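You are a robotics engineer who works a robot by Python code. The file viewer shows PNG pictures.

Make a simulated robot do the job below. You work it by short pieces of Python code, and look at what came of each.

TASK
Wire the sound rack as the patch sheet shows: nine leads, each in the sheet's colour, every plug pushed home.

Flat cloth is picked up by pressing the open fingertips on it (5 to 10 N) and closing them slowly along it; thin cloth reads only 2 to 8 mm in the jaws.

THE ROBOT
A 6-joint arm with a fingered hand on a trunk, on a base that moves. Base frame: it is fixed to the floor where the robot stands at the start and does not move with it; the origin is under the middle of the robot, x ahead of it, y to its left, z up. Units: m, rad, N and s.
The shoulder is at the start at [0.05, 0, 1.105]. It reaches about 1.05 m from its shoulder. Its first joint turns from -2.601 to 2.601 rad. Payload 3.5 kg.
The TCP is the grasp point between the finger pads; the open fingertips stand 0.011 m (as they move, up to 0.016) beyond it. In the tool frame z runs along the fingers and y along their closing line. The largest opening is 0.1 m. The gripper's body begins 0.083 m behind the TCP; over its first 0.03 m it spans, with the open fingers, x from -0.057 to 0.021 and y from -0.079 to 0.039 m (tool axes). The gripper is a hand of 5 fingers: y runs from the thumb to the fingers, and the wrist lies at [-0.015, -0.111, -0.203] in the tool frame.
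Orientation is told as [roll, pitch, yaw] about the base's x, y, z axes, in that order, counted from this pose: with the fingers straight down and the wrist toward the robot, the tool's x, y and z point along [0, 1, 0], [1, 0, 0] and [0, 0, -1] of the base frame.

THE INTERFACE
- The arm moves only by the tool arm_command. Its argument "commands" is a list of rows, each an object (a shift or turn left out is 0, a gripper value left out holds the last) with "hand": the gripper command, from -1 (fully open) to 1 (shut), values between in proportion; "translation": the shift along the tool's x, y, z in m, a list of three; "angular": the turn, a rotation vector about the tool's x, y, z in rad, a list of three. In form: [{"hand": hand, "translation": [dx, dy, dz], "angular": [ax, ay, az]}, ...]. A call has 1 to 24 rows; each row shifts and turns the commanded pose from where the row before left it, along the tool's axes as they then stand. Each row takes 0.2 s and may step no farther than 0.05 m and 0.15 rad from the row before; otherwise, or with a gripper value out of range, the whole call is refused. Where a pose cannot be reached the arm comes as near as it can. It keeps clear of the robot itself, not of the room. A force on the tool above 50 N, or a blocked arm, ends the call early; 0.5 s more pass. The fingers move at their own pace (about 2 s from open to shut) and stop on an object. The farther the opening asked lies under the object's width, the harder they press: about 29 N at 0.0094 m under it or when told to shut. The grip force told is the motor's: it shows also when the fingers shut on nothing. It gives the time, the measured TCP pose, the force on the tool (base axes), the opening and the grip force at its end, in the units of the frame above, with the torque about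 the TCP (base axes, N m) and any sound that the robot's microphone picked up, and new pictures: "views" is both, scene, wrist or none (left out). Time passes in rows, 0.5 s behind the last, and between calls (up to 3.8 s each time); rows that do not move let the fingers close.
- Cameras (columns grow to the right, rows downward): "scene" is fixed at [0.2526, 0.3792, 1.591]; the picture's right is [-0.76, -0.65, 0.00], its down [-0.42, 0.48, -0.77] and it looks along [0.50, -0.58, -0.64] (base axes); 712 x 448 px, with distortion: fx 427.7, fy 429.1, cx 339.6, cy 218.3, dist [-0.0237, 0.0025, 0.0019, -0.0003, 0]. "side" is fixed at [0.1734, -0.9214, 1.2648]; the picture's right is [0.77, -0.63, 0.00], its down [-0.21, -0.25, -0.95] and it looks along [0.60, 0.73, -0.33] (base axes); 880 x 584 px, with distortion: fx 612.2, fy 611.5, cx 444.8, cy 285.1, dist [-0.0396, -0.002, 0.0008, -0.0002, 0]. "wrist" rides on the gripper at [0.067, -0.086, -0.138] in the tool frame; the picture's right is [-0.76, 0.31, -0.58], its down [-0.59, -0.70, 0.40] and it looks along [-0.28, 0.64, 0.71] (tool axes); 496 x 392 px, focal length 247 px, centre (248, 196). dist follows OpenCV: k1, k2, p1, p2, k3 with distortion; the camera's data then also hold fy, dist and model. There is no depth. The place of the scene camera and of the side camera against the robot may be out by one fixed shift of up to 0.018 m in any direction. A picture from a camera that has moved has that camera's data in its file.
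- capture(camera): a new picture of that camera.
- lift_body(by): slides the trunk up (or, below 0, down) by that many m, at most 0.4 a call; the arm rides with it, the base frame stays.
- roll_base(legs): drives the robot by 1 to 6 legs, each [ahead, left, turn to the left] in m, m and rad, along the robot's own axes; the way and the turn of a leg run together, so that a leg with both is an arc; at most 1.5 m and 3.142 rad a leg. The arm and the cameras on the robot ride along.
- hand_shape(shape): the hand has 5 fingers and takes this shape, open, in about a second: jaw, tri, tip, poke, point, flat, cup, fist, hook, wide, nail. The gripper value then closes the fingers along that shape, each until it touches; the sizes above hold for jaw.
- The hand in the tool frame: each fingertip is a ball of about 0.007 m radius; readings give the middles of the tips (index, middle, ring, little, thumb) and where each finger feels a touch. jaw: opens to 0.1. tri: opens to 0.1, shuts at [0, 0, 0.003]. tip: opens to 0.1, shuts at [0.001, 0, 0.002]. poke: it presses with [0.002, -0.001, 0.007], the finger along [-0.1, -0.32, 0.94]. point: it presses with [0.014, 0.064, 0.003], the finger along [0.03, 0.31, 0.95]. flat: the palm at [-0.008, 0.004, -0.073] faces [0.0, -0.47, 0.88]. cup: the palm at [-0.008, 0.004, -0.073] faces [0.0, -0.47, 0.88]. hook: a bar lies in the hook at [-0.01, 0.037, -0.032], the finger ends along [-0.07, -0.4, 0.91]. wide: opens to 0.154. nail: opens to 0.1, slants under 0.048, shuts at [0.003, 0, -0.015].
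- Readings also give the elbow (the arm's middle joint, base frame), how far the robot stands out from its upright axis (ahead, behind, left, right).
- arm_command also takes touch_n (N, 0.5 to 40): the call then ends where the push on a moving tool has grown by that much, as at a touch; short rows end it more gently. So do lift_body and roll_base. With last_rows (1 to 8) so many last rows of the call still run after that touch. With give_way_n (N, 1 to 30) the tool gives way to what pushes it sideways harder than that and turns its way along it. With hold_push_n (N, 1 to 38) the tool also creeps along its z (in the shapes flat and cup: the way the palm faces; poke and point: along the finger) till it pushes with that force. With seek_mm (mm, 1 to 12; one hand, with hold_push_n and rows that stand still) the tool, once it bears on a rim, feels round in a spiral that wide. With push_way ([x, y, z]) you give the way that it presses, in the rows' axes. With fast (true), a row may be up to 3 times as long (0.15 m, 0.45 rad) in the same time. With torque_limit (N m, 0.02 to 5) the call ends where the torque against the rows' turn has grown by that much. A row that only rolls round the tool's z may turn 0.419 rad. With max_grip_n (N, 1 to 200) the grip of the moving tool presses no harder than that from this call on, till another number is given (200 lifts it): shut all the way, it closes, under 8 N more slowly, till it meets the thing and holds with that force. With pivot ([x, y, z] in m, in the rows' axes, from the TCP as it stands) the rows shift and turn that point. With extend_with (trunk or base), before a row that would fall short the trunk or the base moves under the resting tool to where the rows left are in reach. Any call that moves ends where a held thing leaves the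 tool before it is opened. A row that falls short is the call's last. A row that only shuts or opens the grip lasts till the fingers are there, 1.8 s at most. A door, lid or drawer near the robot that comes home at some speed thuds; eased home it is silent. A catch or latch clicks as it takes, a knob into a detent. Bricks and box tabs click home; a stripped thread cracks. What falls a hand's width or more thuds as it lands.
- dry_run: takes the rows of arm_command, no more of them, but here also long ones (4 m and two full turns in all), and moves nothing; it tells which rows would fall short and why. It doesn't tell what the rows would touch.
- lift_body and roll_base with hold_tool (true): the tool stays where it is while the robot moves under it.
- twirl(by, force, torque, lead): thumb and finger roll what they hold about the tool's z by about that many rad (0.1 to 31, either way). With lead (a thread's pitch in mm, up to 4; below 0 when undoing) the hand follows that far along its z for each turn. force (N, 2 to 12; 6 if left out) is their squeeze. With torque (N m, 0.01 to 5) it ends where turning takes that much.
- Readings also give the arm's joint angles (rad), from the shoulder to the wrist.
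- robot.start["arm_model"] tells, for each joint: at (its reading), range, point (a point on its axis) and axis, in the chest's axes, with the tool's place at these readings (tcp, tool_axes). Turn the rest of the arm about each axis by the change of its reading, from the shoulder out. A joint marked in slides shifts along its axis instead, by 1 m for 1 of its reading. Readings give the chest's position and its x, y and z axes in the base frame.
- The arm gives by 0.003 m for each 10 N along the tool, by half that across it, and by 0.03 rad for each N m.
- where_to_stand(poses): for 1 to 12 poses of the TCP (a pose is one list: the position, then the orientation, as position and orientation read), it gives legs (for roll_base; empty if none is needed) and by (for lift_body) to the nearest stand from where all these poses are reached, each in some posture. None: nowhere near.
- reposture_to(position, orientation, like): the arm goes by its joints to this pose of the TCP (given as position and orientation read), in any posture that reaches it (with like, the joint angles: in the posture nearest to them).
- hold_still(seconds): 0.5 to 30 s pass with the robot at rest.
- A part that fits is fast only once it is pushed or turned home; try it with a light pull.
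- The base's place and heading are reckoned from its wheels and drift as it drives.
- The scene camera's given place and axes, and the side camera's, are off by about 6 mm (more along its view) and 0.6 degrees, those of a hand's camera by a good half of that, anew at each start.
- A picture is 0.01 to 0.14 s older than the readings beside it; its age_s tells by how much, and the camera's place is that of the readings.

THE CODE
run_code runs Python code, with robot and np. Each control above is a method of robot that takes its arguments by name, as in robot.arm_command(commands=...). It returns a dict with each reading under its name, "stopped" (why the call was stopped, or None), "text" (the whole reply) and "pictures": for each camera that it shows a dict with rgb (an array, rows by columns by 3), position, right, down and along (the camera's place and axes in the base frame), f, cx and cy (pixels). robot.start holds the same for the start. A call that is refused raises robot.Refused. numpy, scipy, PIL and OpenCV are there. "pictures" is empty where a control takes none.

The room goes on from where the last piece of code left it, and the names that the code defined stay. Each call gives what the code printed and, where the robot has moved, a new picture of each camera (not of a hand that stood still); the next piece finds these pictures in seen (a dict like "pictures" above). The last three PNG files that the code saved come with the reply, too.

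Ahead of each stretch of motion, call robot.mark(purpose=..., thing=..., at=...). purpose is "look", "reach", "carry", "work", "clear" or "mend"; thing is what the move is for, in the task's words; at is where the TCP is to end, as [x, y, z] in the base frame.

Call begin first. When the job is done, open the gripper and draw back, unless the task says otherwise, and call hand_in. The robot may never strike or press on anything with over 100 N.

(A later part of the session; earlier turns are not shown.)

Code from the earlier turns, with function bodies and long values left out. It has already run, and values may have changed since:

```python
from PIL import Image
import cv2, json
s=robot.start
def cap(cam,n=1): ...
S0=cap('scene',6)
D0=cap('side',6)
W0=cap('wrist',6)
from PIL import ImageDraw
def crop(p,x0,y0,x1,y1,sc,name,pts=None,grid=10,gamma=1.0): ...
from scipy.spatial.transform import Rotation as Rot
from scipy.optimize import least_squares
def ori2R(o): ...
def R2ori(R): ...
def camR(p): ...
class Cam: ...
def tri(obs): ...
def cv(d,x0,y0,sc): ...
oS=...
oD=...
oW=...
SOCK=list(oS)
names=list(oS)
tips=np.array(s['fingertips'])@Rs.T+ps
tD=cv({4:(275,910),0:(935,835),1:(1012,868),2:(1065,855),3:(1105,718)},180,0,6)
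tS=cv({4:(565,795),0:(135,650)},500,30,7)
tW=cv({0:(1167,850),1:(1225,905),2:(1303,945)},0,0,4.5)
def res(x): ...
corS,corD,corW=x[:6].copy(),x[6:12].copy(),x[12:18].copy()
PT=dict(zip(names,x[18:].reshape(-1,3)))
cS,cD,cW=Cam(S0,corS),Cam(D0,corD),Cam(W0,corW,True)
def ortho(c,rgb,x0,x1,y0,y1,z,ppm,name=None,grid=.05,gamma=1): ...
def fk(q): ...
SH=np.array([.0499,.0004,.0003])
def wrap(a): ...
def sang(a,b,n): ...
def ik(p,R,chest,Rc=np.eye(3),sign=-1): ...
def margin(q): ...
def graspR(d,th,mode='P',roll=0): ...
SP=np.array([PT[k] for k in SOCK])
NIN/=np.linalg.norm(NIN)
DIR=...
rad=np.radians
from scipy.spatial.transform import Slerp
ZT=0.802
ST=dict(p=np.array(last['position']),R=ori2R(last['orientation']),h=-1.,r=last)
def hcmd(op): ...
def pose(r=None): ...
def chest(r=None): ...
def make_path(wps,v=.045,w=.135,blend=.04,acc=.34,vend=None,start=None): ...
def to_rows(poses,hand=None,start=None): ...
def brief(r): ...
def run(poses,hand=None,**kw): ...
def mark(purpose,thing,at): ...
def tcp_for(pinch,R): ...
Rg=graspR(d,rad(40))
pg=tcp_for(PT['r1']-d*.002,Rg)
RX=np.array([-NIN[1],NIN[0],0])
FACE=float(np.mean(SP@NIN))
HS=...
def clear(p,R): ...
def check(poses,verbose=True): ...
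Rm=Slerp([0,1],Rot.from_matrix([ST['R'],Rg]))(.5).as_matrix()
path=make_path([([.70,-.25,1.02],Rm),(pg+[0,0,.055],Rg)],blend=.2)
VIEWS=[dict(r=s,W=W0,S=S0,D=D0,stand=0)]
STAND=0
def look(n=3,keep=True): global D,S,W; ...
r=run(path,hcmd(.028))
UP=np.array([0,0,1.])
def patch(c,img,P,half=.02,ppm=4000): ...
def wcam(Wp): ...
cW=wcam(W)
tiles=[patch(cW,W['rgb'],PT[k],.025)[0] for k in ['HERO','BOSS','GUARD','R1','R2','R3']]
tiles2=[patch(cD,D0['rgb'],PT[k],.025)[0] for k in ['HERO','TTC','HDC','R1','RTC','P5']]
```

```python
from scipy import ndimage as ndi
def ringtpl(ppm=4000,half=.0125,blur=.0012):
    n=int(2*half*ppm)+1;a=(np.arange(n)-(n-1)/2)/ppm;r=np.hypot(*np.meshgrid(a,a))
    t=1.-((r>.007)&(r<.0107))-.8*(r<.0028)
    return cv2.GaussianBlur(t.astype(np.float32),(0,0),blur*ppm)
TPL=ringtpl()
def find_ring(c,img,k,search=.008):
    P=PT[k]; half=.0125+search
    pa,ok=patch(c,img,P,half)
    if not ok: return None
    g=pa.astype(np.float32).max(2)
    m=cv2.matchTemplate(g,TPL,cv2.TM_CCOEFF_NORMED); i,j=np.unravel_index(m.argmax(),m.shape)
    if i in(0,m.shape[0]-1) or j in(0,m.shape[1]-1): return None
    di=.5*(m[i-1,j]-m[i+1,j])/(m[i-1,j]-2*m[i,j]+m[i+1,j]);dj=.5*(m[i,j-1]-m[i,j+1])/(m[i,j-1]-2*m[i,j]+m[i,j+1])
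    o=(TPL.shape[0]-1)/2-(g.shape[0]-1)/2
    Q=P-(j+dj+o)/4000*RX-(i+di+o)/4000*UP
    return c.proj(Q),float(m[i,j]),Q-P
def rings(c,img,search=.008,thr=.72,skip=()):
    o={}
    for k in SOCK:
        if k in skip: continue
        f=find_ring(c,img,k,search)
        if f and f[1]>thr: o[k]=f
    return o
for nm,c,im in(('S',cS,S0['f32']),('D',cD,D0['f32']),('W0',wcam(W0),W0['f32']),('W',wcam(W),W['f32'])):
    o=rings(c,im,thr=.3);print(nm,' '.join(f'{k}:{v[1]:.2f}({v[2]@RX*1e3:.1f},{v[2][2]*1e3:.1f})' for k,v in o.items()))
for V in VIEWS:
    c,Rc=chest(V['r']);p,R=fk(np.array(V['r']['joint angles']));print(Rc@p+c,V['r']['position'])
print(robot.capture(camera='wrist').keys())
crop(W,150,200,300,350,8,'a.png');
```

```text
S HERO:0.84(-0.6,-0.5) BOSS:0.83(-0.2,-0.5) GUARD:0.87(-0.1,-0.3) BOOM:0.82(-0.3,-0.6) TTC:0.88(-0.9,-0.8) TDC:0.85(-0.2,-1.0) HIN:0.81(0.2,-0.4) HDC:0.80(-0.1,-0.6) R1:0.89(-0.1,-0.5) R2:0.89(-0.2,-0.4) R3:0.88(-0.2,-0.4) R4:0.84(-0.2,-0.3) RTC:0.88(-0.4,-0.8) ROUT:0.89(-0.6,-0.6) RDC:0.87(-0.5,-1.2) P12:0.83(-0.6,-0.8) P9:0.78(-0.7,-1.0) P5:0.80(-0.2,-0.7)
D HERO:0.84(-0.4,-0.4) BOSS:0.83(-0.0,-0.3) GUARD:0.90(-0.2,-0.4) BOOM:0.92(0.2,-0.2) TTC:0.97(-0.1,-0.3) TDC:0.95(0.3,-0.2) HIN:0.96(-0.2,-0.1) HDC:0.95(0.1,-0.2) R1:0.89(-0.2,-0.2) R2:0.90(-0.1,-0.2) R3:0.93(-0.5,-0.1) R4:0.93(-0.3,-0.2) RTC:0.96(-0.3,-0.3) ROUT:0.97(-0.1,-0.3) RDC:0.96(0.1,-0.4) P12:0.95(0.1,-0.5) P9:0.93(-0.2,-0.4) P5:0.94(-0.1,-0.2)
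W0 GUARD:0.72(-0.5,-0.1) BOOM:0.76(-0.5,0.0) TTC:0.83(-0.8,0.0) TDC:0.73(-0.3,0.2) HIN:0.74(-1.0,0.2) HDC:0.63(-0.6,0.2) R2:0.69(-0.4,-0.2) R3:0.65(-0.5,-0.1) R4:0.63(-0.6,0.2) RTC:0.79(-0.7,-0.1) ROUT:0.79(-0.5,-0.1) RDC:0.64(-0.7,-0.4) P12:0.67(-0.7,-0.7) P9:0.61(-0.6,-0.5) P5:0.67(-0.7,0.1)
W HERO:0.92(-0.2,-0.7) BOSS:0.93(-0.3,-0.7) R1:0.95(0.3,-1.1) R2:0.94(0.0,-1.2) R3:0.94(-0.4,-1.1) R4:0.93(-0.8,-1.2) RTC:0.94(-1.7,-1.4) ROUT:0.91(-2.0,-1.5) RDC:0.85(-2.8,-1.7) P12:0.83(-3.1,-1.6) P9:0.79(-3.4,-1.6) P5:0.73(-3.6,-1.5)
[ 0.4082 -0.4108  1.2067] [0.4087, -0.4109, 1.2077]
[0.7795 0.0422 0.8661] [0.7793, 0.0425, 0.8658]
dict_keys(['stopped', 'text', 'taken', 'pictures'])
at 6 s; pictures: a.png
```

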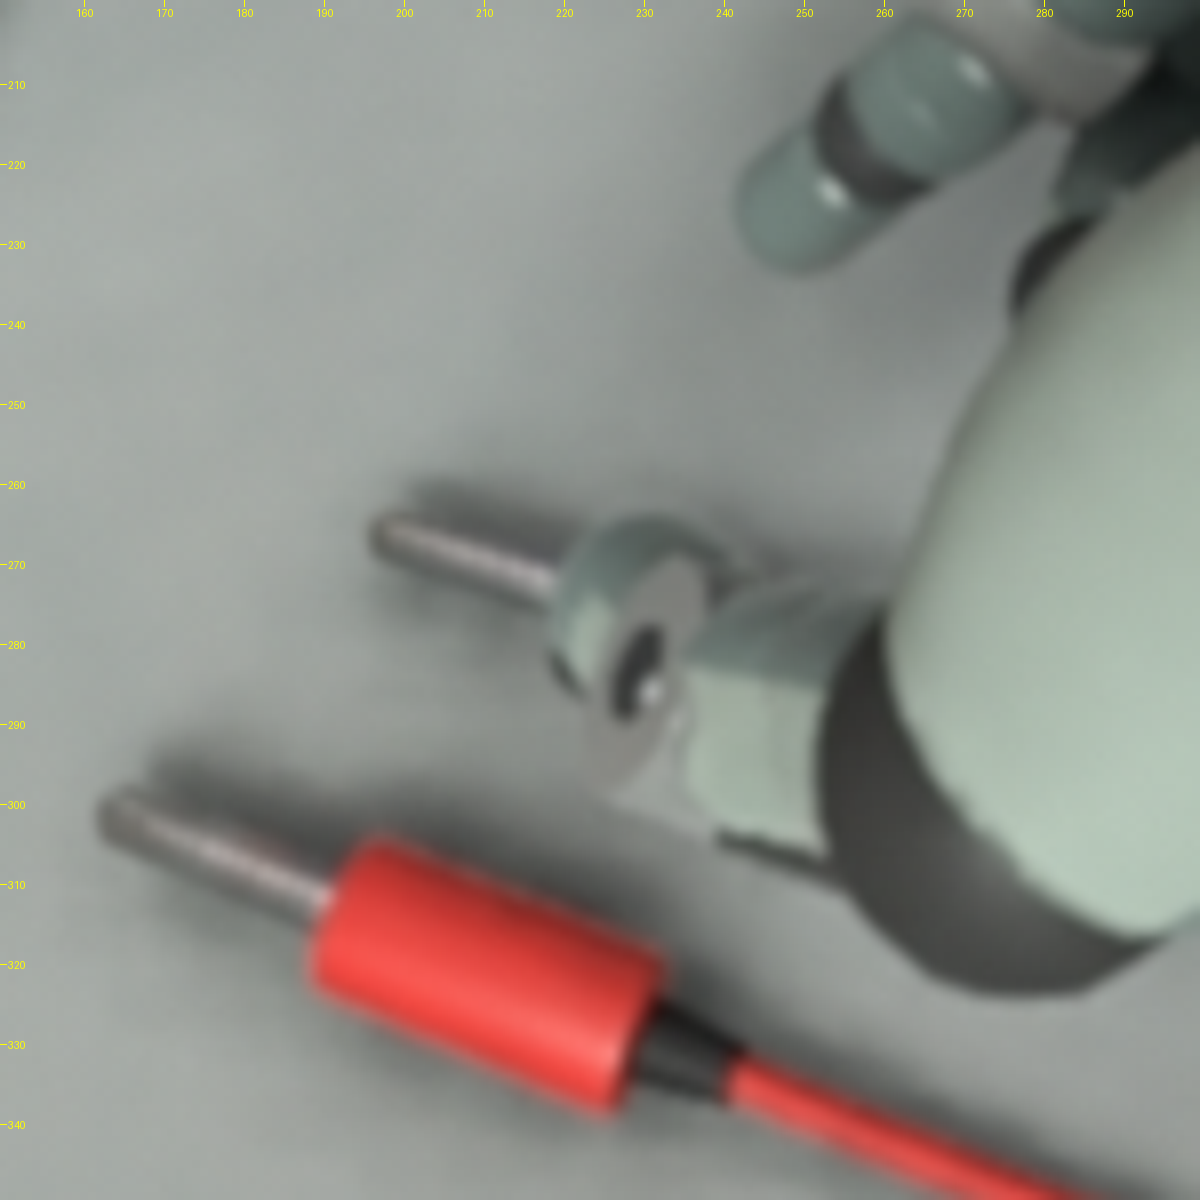

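```python
HE_t=np.array([.0665,-.0864,-.138]); HE_R=Rot.from_rotvec([-.657,.7936,2.4216]).as_matrix()
def camfrom(p,R,he):
    Rc=R@HE_R@Rot.from_rotvec(he[3:6]).as_matrix()
    return Cam(dict(position=p+R@(HE_t+he[:3]),right=Rc[:,0],down=Rc[:,1],along=Rc[:,2],f=246.6*(1+he[6]),cx=248.,cy=196.))
OBS_S={k:v[0] for k,v in rings(cS,S0['f32'],thr=.5).items()}; OBS_D={k:v[0] for k,v in rings(cD,D0['f32'],thr=.5).items()}
VIEWS[0]['obs']={k:v[0] for k,v in rings(wcam(W0),W0['f32'],thr=.55).items()}
VIEWS[1]['obs']={k:v[0] for k,v in rings(wcam(W),W['f32']).items()}
PLG=[k for k in names if k not in SOCK]
VIEWS[0]['pl']={k:oW[k] for k in PLG if k in oW}
VIEWS[1]['pl']=cv(dict(r2=(632,966),o1=(296,925),o2=(136,1025),A1=(375,598),A2=(293,701),y1=(1067,381),y2=(1136,415),C1=(1358,206),C2=(1424,230)),0,0,3)
VIEWS[0]['tips']={k:v for k,v in tW.items()}; VIEWS[1]['tips']={0:np.array([249.3,225.7])}
HE=np.zeros(7); STO={0:np.zeros(3)}
def stand_tf(p,R,o,r):
    c=np.array([*r['robot x, y, heading'][:2],0]); Rz=Rot.from_rotvec([0,0,o[2]]).as_matrix()
    return c+Rz@(p-c)+[o[0],o[1],0],Rz@R
def ba():
    global corS,corD,HE,NIN,RX,FACE,cS,cD,UP0
    Vs=[V for V in VIEWS if V.get('obs')]; sts=sorted({V['stand'] for V in Vs}-{0})
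    U=np.array([PT[k]@RX for k in SOCK])
    x0=np.r_[corS,corD,HE,np.arctan2(NIN[1],NIN[0]),FACE,PT['HERO'][2],PT['R1'][2],U,np.array([PT[k] for k in PLG]).ravel(),np.zeros(6*len(Vs)),np.array([STO[i] for i in sts]).ravel()]
    iv=41+3*len(PLG); is_=iv+6*len(Vs)
    def unpack(x):
        n=np.array([np.cos(x[19]),np.sin(x[19]),0]);rx=np.array([-n[1],n[0],0])
        P={k:n*x[20]+rx*x[23+i]+UP*(x[21] if i<8 else x[22]) for i,k in enumerate(SOCK)}
        P.update(zip(PLG,x[41:iv].reshape(-1,3))); return n,rx,P
    def add(r,c,o,P,sg):
        if o: ks=list(o); r.append(((c.proj(np.array([P[k] for k in ks]))-np.array([o[k] for k in ks]))/sg).ravel())
    def res(x):
        n,rx,P=unpack(x);r=[];a,b=Cam(S0,x[:6]),Cam(D0,x[6:12]);he=x[12:19]
        add(r,a,OBS_S,P,.15);add(r,b,OBS_D,P,.15);add(r,a,{k:oS[k] for k in PLG},P,.5);add(r,b,{k:oD[k] for k in PLG},P,.5)
        add(r,a,tS,tips,1.);add(r,b,tD,tips,1.5)
        for i,V in enumerate(Vs):
            p,R=pose(V['r']);e=x[iv+6*i:iv+6*i+6]
            if V['stand']: j=sts.index(V['stand']); p,R=stand_tf(p,R,x[is_+3*j:is_+3*j+3],V['r'])
            p=p+e[:3];R=R@Rot.from_rotvec(e[3:]).as_matrix();c=camfrom(p,R,he)
            add(r,c,V['obs'],P,.2);add(r,c,V.get('pl'),P,.7)
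            add(r,c,V.get('tips'),np.array(V['r']['fingertips'])@R.T+p,1.)
            r+=[e[:3]/.0008,e[3:]/.002]
        r+=[x[:3]/.012,x[6:9]/.012,x[3:6]/.008,x[9:12]/.008,he[:3]/.003,he[3:6]/.005,he[6:]/.002,x[is_:]/.03]
        return np.concatenate(r)
    so=least_squares(res,x0,loss='soft_l1',x_scale=.001,max_nfev=30);x=so.x
    corS,corD,HE=x[:6].copy(),x[6:12].copy(),x[12:19].copy();NIN,RX,P=unpack(x);FACE=x[20];PT.update(P)
    cS,cD=Cam(S0,corS),Cam(D0,corD)
    for j,i in enumerate(sts): STO[i]=x[is_+3*j:is_+3*j+3].copy()
    print('rms',np.sqrt(np.mean(so.fun**2)).round(2),'S',corS,'D',corD,'\nHE',HE,'NIN',NIN,'R3',PT['R3'],'HDC',PT['HDC'],STO)
    print('view errors mm/mrad\n',(x[iv:is_].reshape(-1,6)*1e3).round(1))
ba()
print({k:PT[k].round(4) for k in PLG})
```

```text
rms 0.37 S [-0.0114 -0.0055 -0.0057 -0.0063  0.     -0.006 ] D [-0.0098 -0.0093 -0.0006  0.0034  0.0014 -0.0021] 
HE [ 0.0022  0.0021 -0.0002 -0.0006  0.0009 -0.0055  0.0002] NIN [ 0.999  -0.0442  0.    ] R3 [ 0.9731 -0.0709  0.8535] HDC [ 0.9541 -0.5014  0.9412] {0: array([0., 0., 0.])}
view errors mm/mrad
 [[-0.2 -0.1 -0.3  1.  -0.1 -1.1]
 [ 0.2  0.1  0.3 -0.6 -0.7  0.8]]
{'o1': array([0.8392, 0.1533, 0.808 ]), 'o2': array([0.8386, 0.1928, 0.8081]), 'r1': array([0.7841, 0.0452, 0.8099]), 'r2': array([0.7723, 0.0846, 0.8096]), 'A1': array([0.9497, 0.0953, 0.8079]), 'A2': array([0.9188, 0.134 , 0.8077]), 'B1': array([0.6563, 0.1663, 0.8092]), 'B2': array([0.6146, 0.1445, 0.8087]), 'y1': array([ 0.8722, -0.2313,  0.8106]), 'y2': array([ 0.8327, -0.2305,  0.8102]), 'C1': array([ 0.8828, -0.567 ,  0.8084]), 'C2': array([ 0.8377, -0.5574,  0.8077]), 'g1': array([ 0.772 , -0.4357,  0.8111]), 'g2': array([ 0.7422, -0.4067,  0.8115]), 'b1': array([ 0.7203, -0.5857,  0.8105]), 'b2': array([ 0.6782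, -0.5879,  0.8108]), 'w1': array([ 0.598 , -0.33  ,  0.8094]), 'w2': array([ 0.5615, -0.3145,  0.8094])}
at 6 s; pictures: none, as the robot has not moved
```

```python
from scipy.optimize import minimize
DIM=dict(J=[.008,.036,.0032,.029],M=[.007,.036,.0018,.014],K=[.006,.036,.0028,.0095])  # body radius, length, pin radius, length
def kind(k): return 'J' if k[0] in 'rgby' else 'M' if k[0] in 'ow' else 'K'
def outline(c,P,d,dim,nb=12):
    """silhouette samples and normals in the picture for a plug with body middle P, axis d"""
    rb,lb,rp,lp=dim; pts=[];nrm=[];wt=[]
    v=P-c.t; n=np.cross(d,v);n/=np.linalg.norm(n); m=np.cross(n,d)
    if m@v>0: m=-m   # toward the camera
    dist=abs(v@m); facing=(v@d)<0
    for (r,a0,a1,N,w) in((rb,-lb/2+.001,lb/2-.001,nb,1.),(rp,lb/2+(.001 if facing else min(rb*abs(v@d)/dist+.001,lp*.8)),lb/2+lp-.001,max(3,int(lp/.003)),.7)):
        t=np.linspace(a0,a1,N)[:,None]; sn=r/dist
        for sg in(1,-1):
            o=sg*n*np.sqrt(1-sn*sn)+m*sn; Q=P+t*d+r*o; a=c.proj(Q); tg=c.proj(Q+d*.001)-a
            pts.append(a);nrm.append(np.stack([tg[:,1],-tg[:,0]],1));wt+= [w]*N
    for e,side in((lb/2,-1 if facing else 1),(-lb/2,1 if facing else -1)):
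        ph=np.array([-1.25,-1.0,-.75,-.5,.5,.75,1.0,1.25])[:,None]
        Q=P+e*d+rb*(side*m*np.cos(ph)+n*np.sin(ph));Q2=P+e*d+rb*(side*m*np.cos(ph+.05)+n*np.sin(ph+.05));a=c.proj(Q);tg=c.proj(Q2)-a
        pts.append(a);nrm.append(np.stack([tg[:,1],-tg[:,0]],1));wt+=[.8]*8
    Q=P+(lb/2+lp)*d;a=c.proj(Q[None]);pts.append(a);nrm.append(c.proj((Q+d*.001)[None])-a);wt+=[1.5]
    nrm=np.vstack(nrm);return np.vstack(pts),nrm/np.linalg.norm(nrm,axis=1)[:,None],np.array(wt)
def feat(img):
    f=img.astype(np.float32); y=f.mean(2,keepdims=True)
    return np.concatenate([y,2*(f-y)],2)
def samp(F,uv): return np.stack([ndi.map_coordinates(F[...,j],[uv[:,1],uv[:,0]],order=1,mode='nearest') for j in range(F.shape[2])],1)
def escore(views,P,d,dim,h=.8):
    sc=0
    for c,F,w,*mask in views:
        a,n,wt=outline(c,P,d,dim); g=np.linalg.norm(samp(F,a+h*n)-samp(F,a-h*n),axis=1)
        if mask: wt=wt*ndi.map_coordinates(mask[0],[a[:,1],a[:,0]],order=1,mode='constant')
        sc+=w*(wt*np.sqrt(g+4)).sum()
    return sc/100
def hd(a,e=0): return np.array([np.cos(a)*np.cos(e),np.sin(a)*np.cos(e),np.sin(e)])
def nm(f,x0,st):
    x0=np.array(x0,float);sim=np.vstack([x0]+[x0+np.eye(len(x0))[i]*st[i] for i in range(len(x0))])
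    return minimize(f,x0,method='Nelder-Mead',options=dict(initial_simplex=sim,xatol=2e-5,fatol=1e-5,maxfev=1500))
def fit_table(views,P,a,k,fz=False,fd=False):
    dim=np.array(DIM[kind(k)])
    def un(x):
        dm=x[4:8] if fd else dim
        return np.array([x[0],x[1],x[3] if fz else ZT+dm[0]]),hd(x[2]),dm
    x=np.r_[P[0],P[1],a,[P[2]] if fz else [],dim if fd else []]; st=[.001,.001,.04,.001,.0005,.001,.0003,.001][:len(x)]
    for h in(1.6,.8): x=nm(lambda x:-escore(views,*un(x),h),x,st).x
    return un(x)
def show(items,name='a.png',size=520,half=.05):
    tiles=[]
    for c,img,P,d,dim,*ex in items:
        a,_,_=outline(c,P,d,dim); u=c.proj(P+d*.008); rr=max(12,half*c.fx/np.linalg.norm(P-c.t))
        x0,y0=int(u[0]-rr),int(u[1]-rr); n=int(2*rr); sc=size/n
        im=crop(img,x0,y0,x0+n,y0+n,sc,None,grid=20,gamma=.8).resize((size,size));dr=ImageDraw.Draw(im)
        for q in a:
            X=(q[0]-x0+.5)*sc;Y=(q[1]-y0+.5)*sc;dr.ellipse([X-1,Y-1,X+1,Y+1],fill=(0,255,255))
        for q in (ex[0] if ex else []):
            q=c.proj(q);X=(q[0]-x0+.5)*sc;Y=(q[1]-y0+.5)*sc;dr.ellipse([X-2,Y-2,X+2,Y+2],fill=(255,0,255))
        tiles.append(np.array(im))
    while len(tiles)%3 and len(tiles)>3: tiles.append(np.zeros_like(tiles[0]))
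    Image.fromarray(np.vstack([np.hstack(tiles[i:i+3]) for i in range(0,len(tiles),3)])).save(name)
cW=camfrom(*pose(),HE)
vs=[(cW,feat(W['f32']),1.5),(cS,feat(S0['f32']),.7),(cD,feat(D0['f32']),.7)]
it=[];PL={}
for k in('r2','o1','A2'):
    P,d,dm=fit_table(vs,PT[k],np.arctan2(DIR[k][1],DIR[k][0]),k,True,True);print(k,P,d,dm)
    it+=[(cW,W['rgb'],P,d,dm),(cS,S0['rgb'],P,d,dm),(cD,D0['rgb'],P,d,dm)]
for k in('b1','b2','C2','w1','y2'):
    P,d,dm=fit_table(vs[1:],PT[k],np.arctan2(DIR[k][1],DIR[k][0]),k,True,True);print(k,P,d,dm)
show(it,size=450)
```

```text
r2 [0.7721 0.0842 0.809 ] [0.8394 0.5436 0.    ] [0.0071 0.0302 0.0025 0.036 ]
o1 [0.8394 0.1534 0.8079] [-0.9961 -0.0878  0.    ] [0.0061 0.0303 0.0016 0.018 ]
A2 [0.9173 0.1328 0.808 ] [-0.7639 -0.6453  0.    ] [0.0058 0.0315 0.002  0.0086]
b1 [ 0.7213 -0.5827  0.8099] [ 0.0853 -0.9964  0.    ] [0.0069 0.0268 0.002  0.0352]
b2 [ 0.679  -0.587   0.8104] [ 0.1331 -0.9911  0.    ] [0.007  0.0312 0.0021 0.0302]
C2 [ 0.838  -0.5572  0.8077] [ 0.2563 -0.9666  0.    ] [0.006  0.0305 0.0036 0.0077]
w1 [ 0.5997 -0.3249  0.8094] [-0.3863 -0.9224  0.    ] [0.0059 0.0173 0.0029 0.0252]
y2 [ 0.8325 -0.2424  0.8119] [-0.0799  0.9968  0.    ] [ 0.0069 -0.0016  0.0065  0.0542]
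at 6 s; pictures: a.png
```

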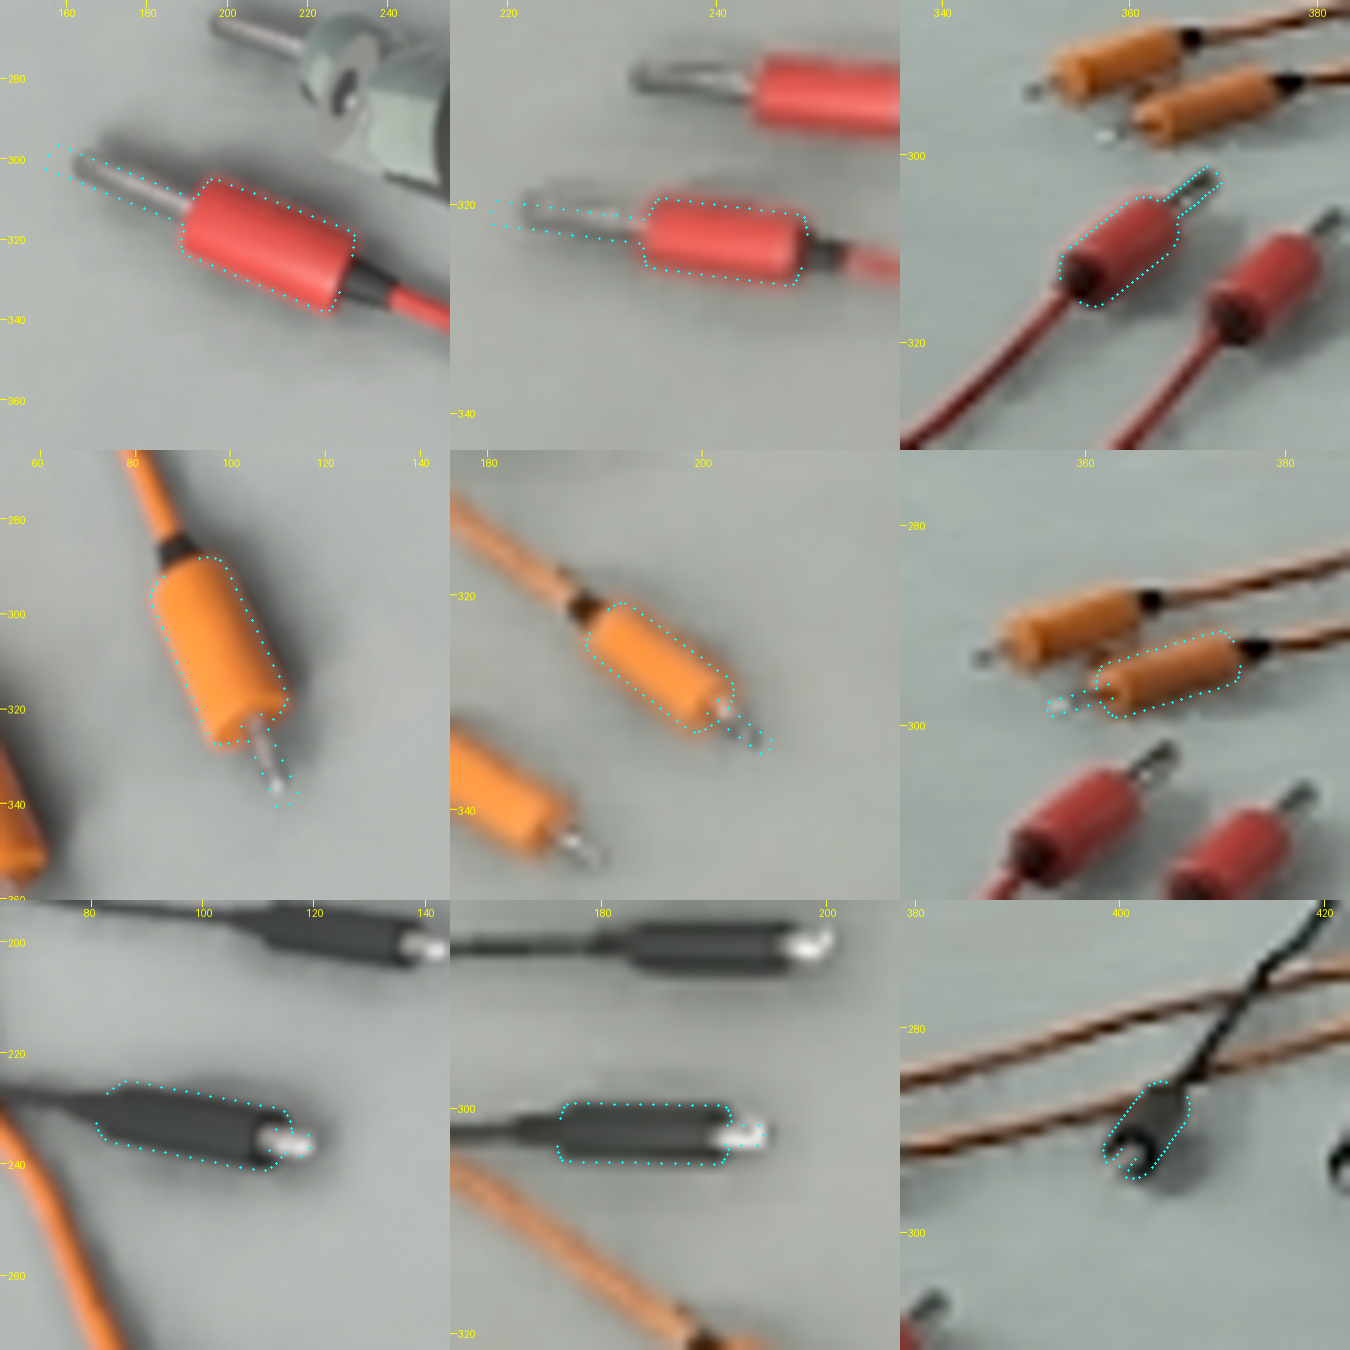

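```python
DIM=dict(J=[.0074,.031,.003,.030],M=[.0064,.031,.00175,.014],K=[.0059,.0315,.0026,.0095])
FS0,FD0=feat(S0['f32']),feat(D0['f32'])
for k in PLG:
    P,d,dm=fit_table([(cS,FS0,1),(cD,FD0,1)],PT[k],np.arctan2(DIR[k][1],DIR[k][0]),k);PL[k]=(P,d);print(k,P,d,((P-PT[k])*1e3).round(1))
P,d=PL['r1'];dm=DIM['J']
show([(cW,W['rgb'],P,d,dm),(cS,S0['rgb'],P,d,dm),(cD,D0['rgb'],P,d,dm),(cW,W['rgb'],*PL['r2'],dm),(cW,W['rgb'],*PL['o2'],DIM['M']),(cW,W['rgb'],*PL['A1'],DIM['K'])],size=480)
```

```text
o1 [0.8394 0.1533 0.8084] [-0.994  -0.1091  0.    ] [0.2 0.1 0.4]
o2 [0.8391 0.1933 0.8084] [-0.9799 -0.1993  0.    ] [0.4 0.5 0.3]
r1 [0.7838 0.0452 0.8094] [0.8216 0.57   0.    ] [-0.3  0.1 -0.5]
r2 [0.7723 0.084  0.8094] [0.8516 0.5242 0.    ] [ 0.  -0.7 -0.2]
A1 [0.9498 0.095  0.8079] [-0.7589 -0.6512  0.    ] [ 0.1 -0.3  0. ]
A2 [0.9178 0.1331 0.8079] [-0.7639 -0.6454  0.    ] [-1.  -0.9  0.2]
B1 [0.6571 0.1671 0.8079] [0.3747 0.9272 0.    ] [ 0.8  0.8 -1.3]
B2 [0.615  0.1448 0.8079] [0.4922 0.8705 0.    ] [ 0.4  0.2 -0.8]
y1 [ 0.8736 -0.232   0.8094] [-0.0047  1.      0.    ] [ 1.4 -0.6 -1.2]
y2 [ 0.8341 -0.2314  0.8094] [-0.0265  0.9996  0.    ] [ 1.4 -0.9 -0.8]
C1 [ 0.8834 -0.5663  0.8079] [ 0.0431 -0.9991  0.    ] [ 0.6  0.7 -0.5]
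C2 [ 0.8378 -0.5571  0.8079] [ 0.2717 -0.9624  0.    ] [0.2 0.4 0.2]
g1 [ 0.772  -0.4361  0.8094] [0.6987 0.7154 0.    ] [-0.  -0.4 -1.7]
g2 [ 0.7423 -0.4075  0.8094] [0.7381 0.6747 0.    ] [ 0.1 -0.8 -2.1]
b1 [ 0.7214 -0.585   0.8094] [ 0.1046 -0.9945  0.    ] [ 1.1  0.7 -1.1]
b2 [ 0.6796 -0.5866  0.8094] [ 0.1386 -0.9903  0.    ] [ 1.4  1.2 -1.4]
w1 [ 0.5982 -0.3299  0.8084] [-0.3909 -0.9205  0.    ] [ 0.2  0.1 -1. ]
w2 [ 0.5614 -0.315   0.8084] [-0.3911 -0.9204  0.    ] [-0.1 -0.4 -1. ]
at 6 s; pictures: a.png
```

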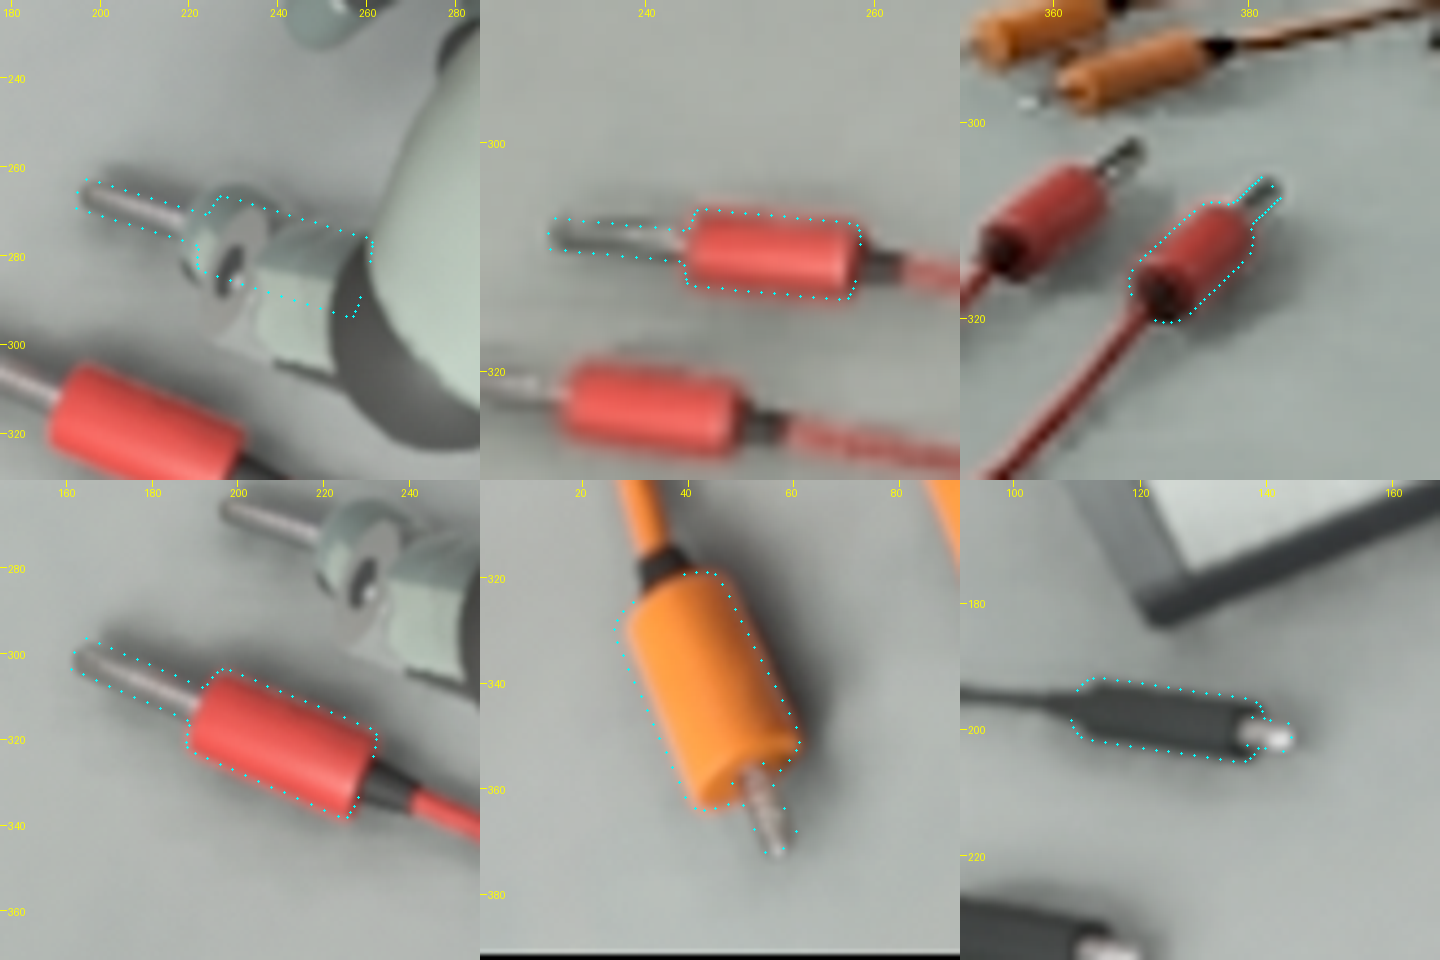

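```python
PIN=np.array([0,0,.0035])
def sync(): ST['p'],ST['R']=pose()
def line(p1,step,R=None,start=None):
    p0,R0_=start or (ST['p'],ST['R']); n=max(1,int(np.ceil(np.linalg.norm(p1-p0)/step-1e-6)))
    return [(p0+(p1-p0)*(i+1)/n,R0_ if R is None else R) for i in range(n)]
sync()
P,d=PL['r1'];Rg=graspR(d,rad(40));pg=tcp_for(P-d*.001,Rg)
mark('reach','red lead, first plug',pg)
r=run(make_path([(pg+[0,0,.005],Rg)],v=.03))
r=run(line(pg-[0,0,.003],.001),touch_n=2)
p,R=pose();print(np.array(r['fingertips'])@R.T+p)
look();cW=camfrom(*pose(),HE)
show([(cW,W['rgb'],P,d,DIM['J']),(cS,S['rgb'],P,d,DIM['J']),(cD,D['rgb'],P,d,DIM['J'])])
```

```text
t 6.9 stop: None | p [0.7834 0.0449 0.8162] err mm [ 2.3  1.5 -0.9] rot [ 0.    -0.    -0.002] F [0.6, 0.8, 0.3] T [0.01, -0.04, -0.02] open 0.0253 grip 0.1
    joints allow a turn about the tool's z of: [2.269, -0.349]
t 9.0 stop: stopped in row 8: the force on the tool changed by as much as was asked; the commanded pose now lies on the row's line, as far along as the tool got | p [0.7821 0.0441 0.8115] err mm [1.  0.7 2.4] rot [ 0.002 -0.    -0.   ] F [-1.0, -1.1, 1.5] T [0.04, 0.02, 0.01] open 0.0251 grip 0.1
    touch: [-, -, -, -, [-0.0051, -0.0221, 0.0127]]
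    joints allow a turn about the tool's z of: [2.269, -0.349]
    stopped in row 8: the force on the tool changed by as much as was asked; the commanded pose now lies on the row's line, as far along as the tool got
[[0.7963 0.0283 0.8083]
 [0.7531 0.0373 0.8303]
 [0.7365 0.0315 0.8276]
 [0.7255 0.0248 0.8278]
 [0.7716 0.0626 0.809 ]]
at 9 s; pictures: scene, wrist, side, a.png
```

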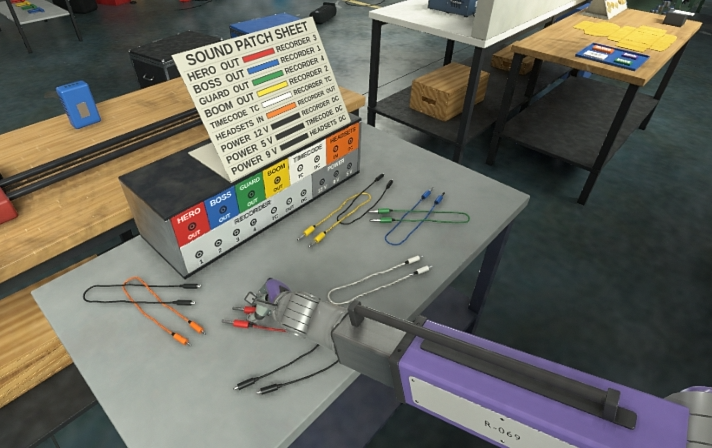

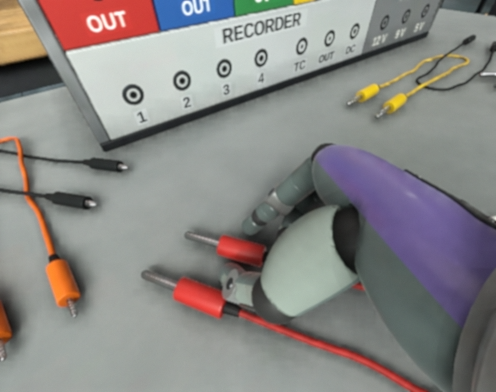

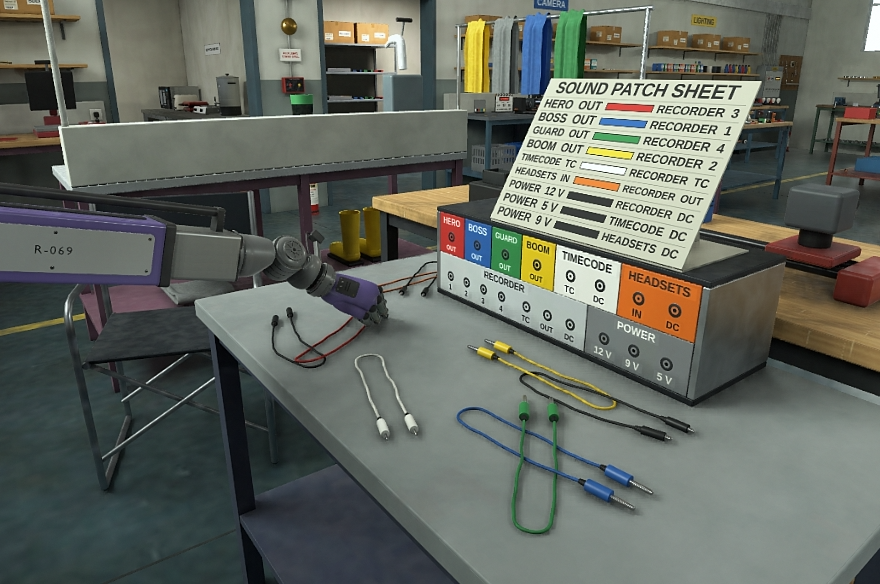

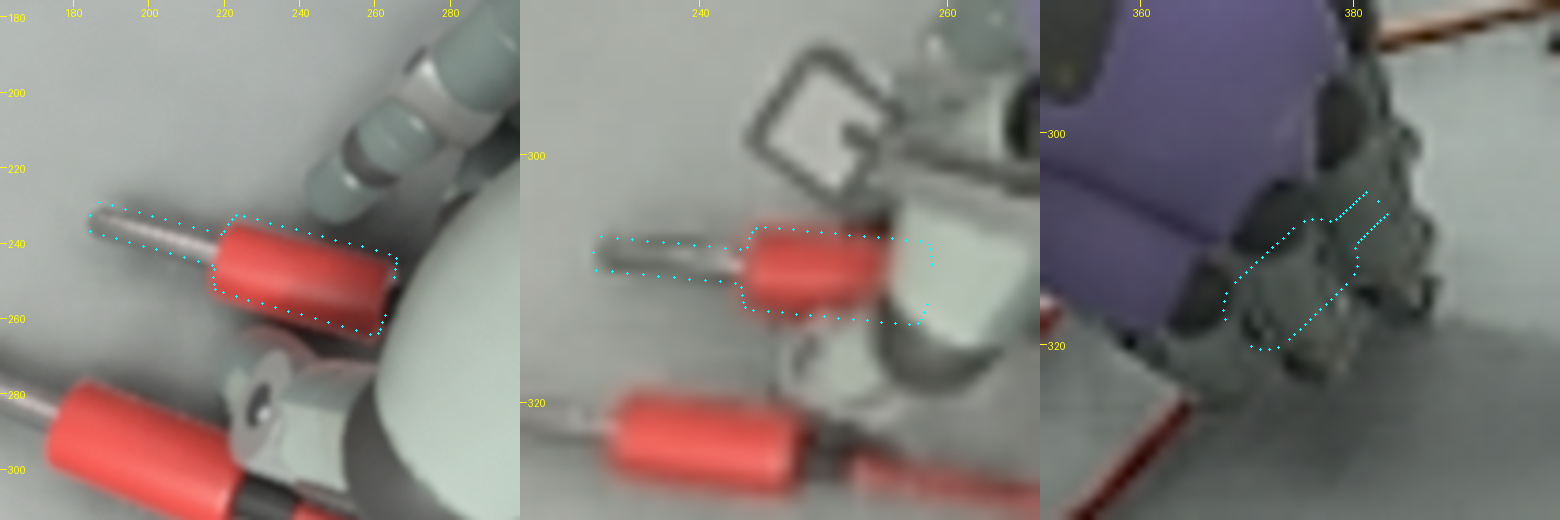

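```python
ZT=.801
def addview(search=.008,skip=(),thr=.75):
    V=VIEWS[-1]; p,R=stand_tf(*pose(V['r']),STO[V['stand']],V['r']); c=camfrom(p,R,HE)
    V['obs']={k:v[0] for k,v in rings(c,V['W']['f32'],search,thr,skip).items()}; return list(V['obs'])
print(addview())
ST['R']=Rg
r=run([(ST['p']+[0,0,.0006],Rg)]*3,1.0)
print(r['fingertips'])
look();cW=camfrom(*pose(),HE)
show([(cW,W['rgb'],P,d,DIM['J']),(cS,S['rgb'],P,d,DIM['J']),(cD,D['rgb'],P,d,DIM['J'])])
```

```text
['R1', 'R2', 'R3', 'R4', 'RTC', 'ROUT', 'RDC', 'P12']
t 10.7 stop: None | p [0.7839 0.0461 0.8137] err mm [1.8 2.  1.6] rot [ 0.    -0.    -0.002] F [1.2, 1.0, 3.5] T [0.0, -0.02, 0.02] open 0.003 grip 28.7
    mean force: [0.62, 0.01, 2.04]
    touch: [[0.0, 0.0075, 0.0042], -, -, -, [-0.0014, -0.0059, 0.0039]]
    joints allow a turn about the tool's z of: [2.269, -0.349]
[[0.002, 0.0096, 0.0031], [-0.0086, -0.0136, -0.0394], [-0.0229, -0.0183, -0.0487], [-0.0318, -0.0179, -0.0568], [-0.0004, -0.0097, 0.0025]]
at 11 s; pictures: scene, wrist, side, a.png
```

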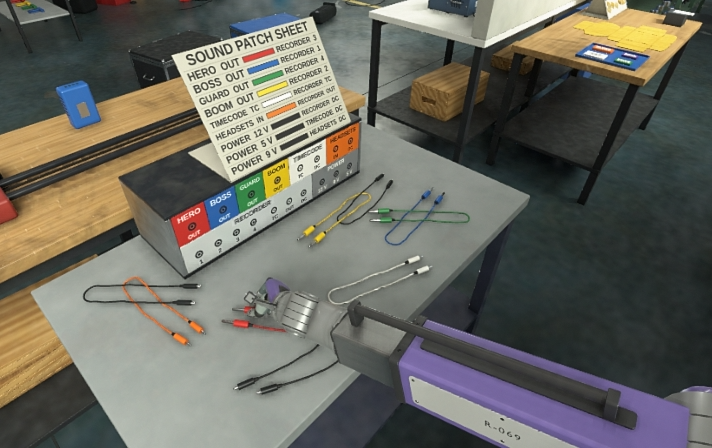

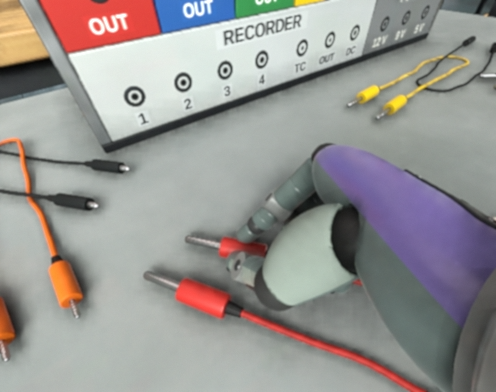

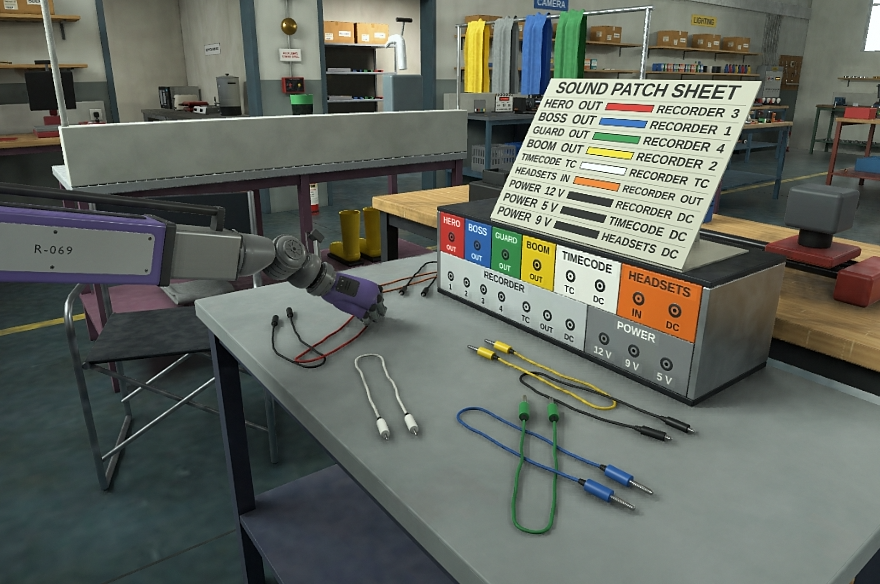

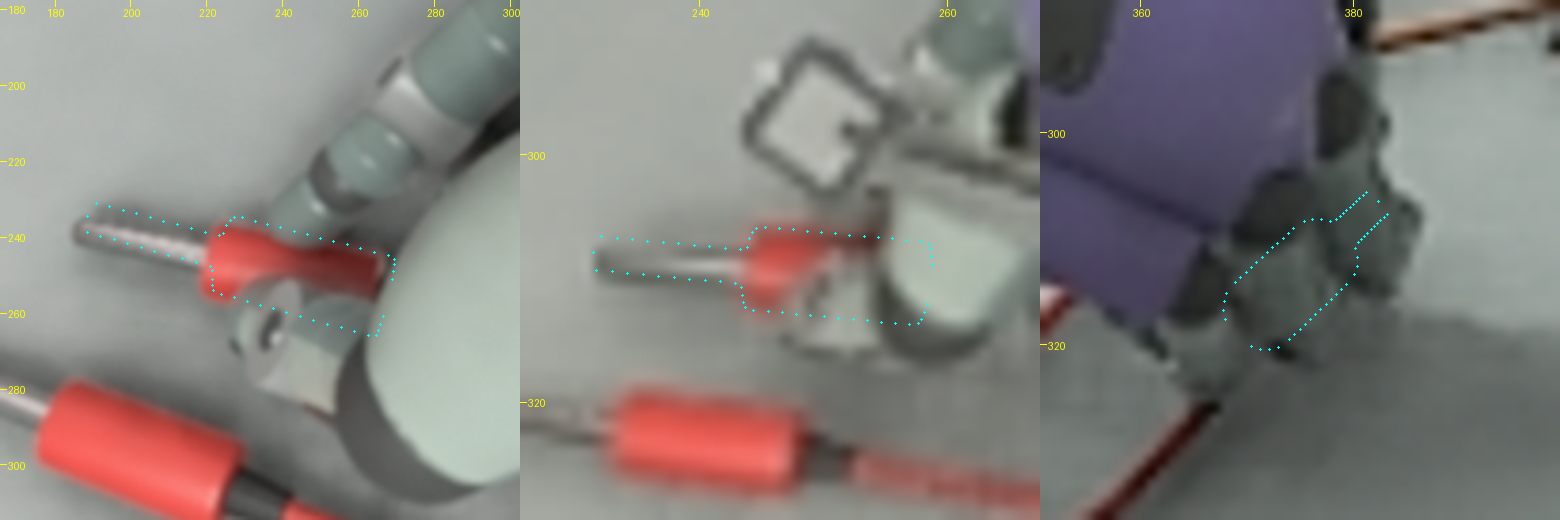

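```python
def pnp(V=None,search=.008,skip=(),thr=.75,quiet=False):
    V=V or VIEWS[-1]; p,R=stand_tf(*pose(V['r']),STO[V['stand']],V['r'])
    o=rings(camfrom(p,R,HE),V['W']['f32'],search,thr,skip); ks=list(o); V['obs']={k:o[k][0] for k in ks}
    def un(x): return p+x[:3],R@Rot.from_rotvec(x[3:]).as_matrix()
    if not ks: print('no rings'); return p,R
    X=np.array([PT[k] for k in ks]);U=np.array([o[k][0] for k in ks])
    so=least_squares(lambda x:np.r_[((camfrom(*un(x),HE).proj(X)-U)/.2).ravel(),x[:3]/.0011,x[3:]/.002],np.zeros(6),loss='soft_l1',x_scale=.001)
    bad=[k for k,e in zip(ks,np.abs(so.fun[:-6]).reshape(-1,2).max(1)) if e>4]
    for k in bad: V['obs'].pop(k)
    if not quiet: print('pnp',len(ks),'rings; shift',(so.x*1e3).round(1),'rms px %.2f'%(.2*np.sqrt(np.mean(so.fun[:-6]**2))),'bad',bad)
    return un(so.x)
for V in VIEWS[2:]:
    p,R=pnp(V);print(p)
ba()
for V in VIEWS[1:]:
    p,R=pnp(V);print(p)
cW=camfrom(p,R,HE)
FW=feat(W['f32'])
P2,d2,dm=fit_table([(cW,FW,1)],P,np.arctan2(d[1],d[0]),'r1');print(P2,d2,'tool',R.T@(P2-p),R.T@d2)
tp=np.array(ST['r']['fingertips'])@R.T+p;print(tp[[0,4]])
show([(cW,W['rgb'],P2,d2,dm,tp[[0,4]])],size=900,half=.045)
```

```text
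pnp 8 rings; shift [-0.5 -0.9  1.7 -2.2 -0.3 -0.4] rms px 0.03 bad []
[0.7816 0.0432 0.8132]
pnp 8 rings; shift [-1.5 -2.2  1.1 -1.6  0.2  0.4] rms px 0.03 bad []
[0.7824 0.0439 0.8148]
rms 0.39 S [-0.0122 -0.0039 -0.0048 -0.0064 -0.0005 -0.0064] D [-0.0103 -0.0108 -0.0004  0.0032  0.001  -0.0023] 
HE [ 0.0023  0.0017 -0.0003  0.      0.0012 -0.0057  0.0001] NIN [ 0.9991 -0.0435  0.    ] R3 [ 0.9743 -0.0699  0.8525] HDC [ 0.9555 -0.5015  0.9405] {0: array([0., 0., 0.])}
view errors mm/mrad
 [[-0.2 -0.1 -0.4  1.4 -0.1 -1.2]
 [ 0.8  1.1 -0.4  0.8 -0.8  0.8]
 [ 0.2  0.1  0.7 -1.  -0.1 -0.7]
 [-0.7 -1.1  0.1 -0.8  0.2  0.6]]
pnp 12 rings; shift [ 0.8  1.1 -0.5  0.8 -0.6  0.4] rms px 0.04 bad []
[0.7801 0.0436 0.8653]
pnp 8 rings; shift [ 0.1  0.1  0.8 -0.9 -0.2 -0.6] rms px 0.02 bad []
[0.7822 0.0442 0.8123]
pnp 9 rings; shift [-0.8 -1.2  0.2 -0.3  0.3  0.4] rms px 0.02 bad []
[0.7831 0.0449 0.8139]
[0.7837 0.046  0.8084] [0.8443 0.5358 0.    ] tool [-0.0027 -0.0006  0.0049] [0.7653 0.0418 0.6424]
[[0.7914 0.039  0.8128]
 [0.7786 0.0536 0.8117]]
at 11 s; pictures: a.png
```

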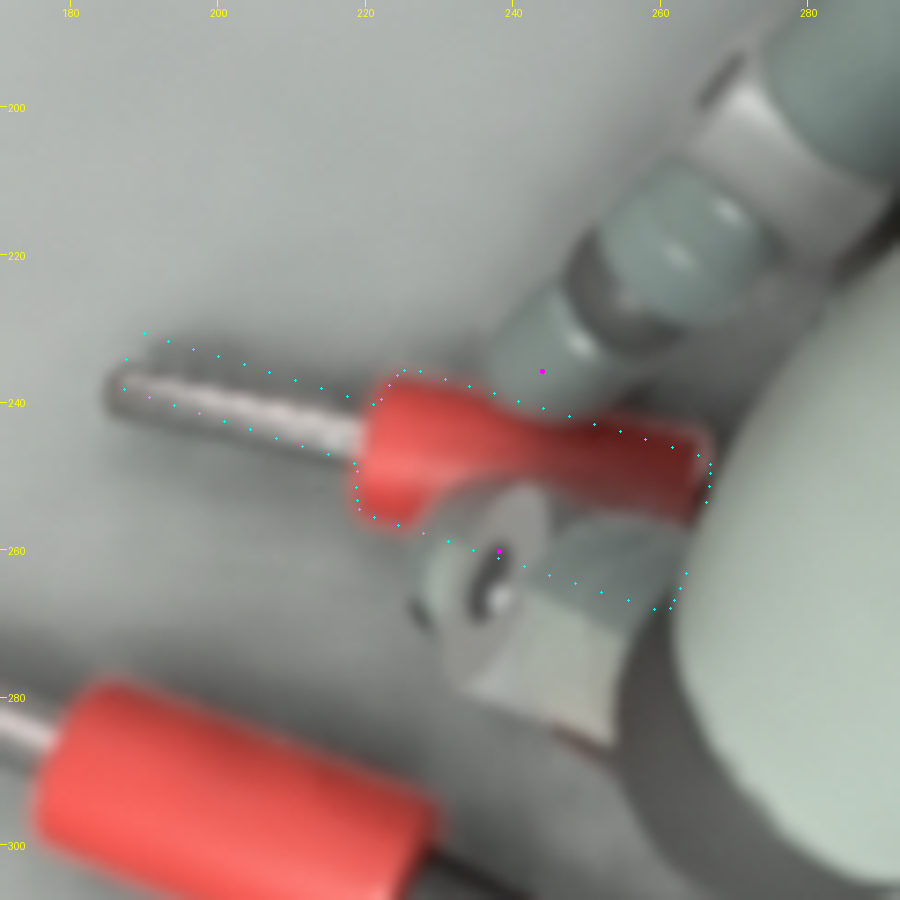

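```python
Wg=W
ST['p']=(ST['p']+p)/2
mark('carry','red lead, first plug to RECORDER 3',PT['R3']-NIN*.06)
r=run(make_path([(ST['p']+[0,0,.03],Rg)],v=.012))
print(r['fingertips'])
look();p,R=pnp();cW=camfrom(p,R,HE)
Pt,dt=np.array([-.0027,-.0006,.0049]),np.array([.7653,.0418,.6424])
tp=np.array(ST['r']['fingertips'])@R.T+p
show([(c,im['rgb'],p+R@Pt,R@dt,dm,tp[[0,4]]) for c,im in((cW,W),(cS,S),(cD,D))],size=520,half=.045)
```

```text
t 12.1 stop: stopped in row 5: the held thing left the tool; the commanded pose is now the measured one | p [0.7835 0.0444 0.8282] err mm [  0.9  -0.1 -14.8] rot [-0.003 -0.005 -0.003] F [0.1, -0.3, -0.6] T [0.0, -0.01, 0.02] open 0.0 grip 28.9
    joints allow a turn about the tool's z of: [2.094, -0.349]
    stopped in row 5: the held thing left the tool; the commanded pose is now the measured one
[[0.003, 0.0039, 0.001], [-0.0082, -0.016, -0.0483], [-0.0237, -0.0184, -0.0553], [-0.0319, -0.0174, -0.062], [-0.0038, -0.003, 0.0007]]
pnp 9 rings; shift [-0.8  0.1 -0.5  3.   2.3  3. ] rms px 0.04 bad []
at 12 s; pictures: scene, wrist, side, a.png
```

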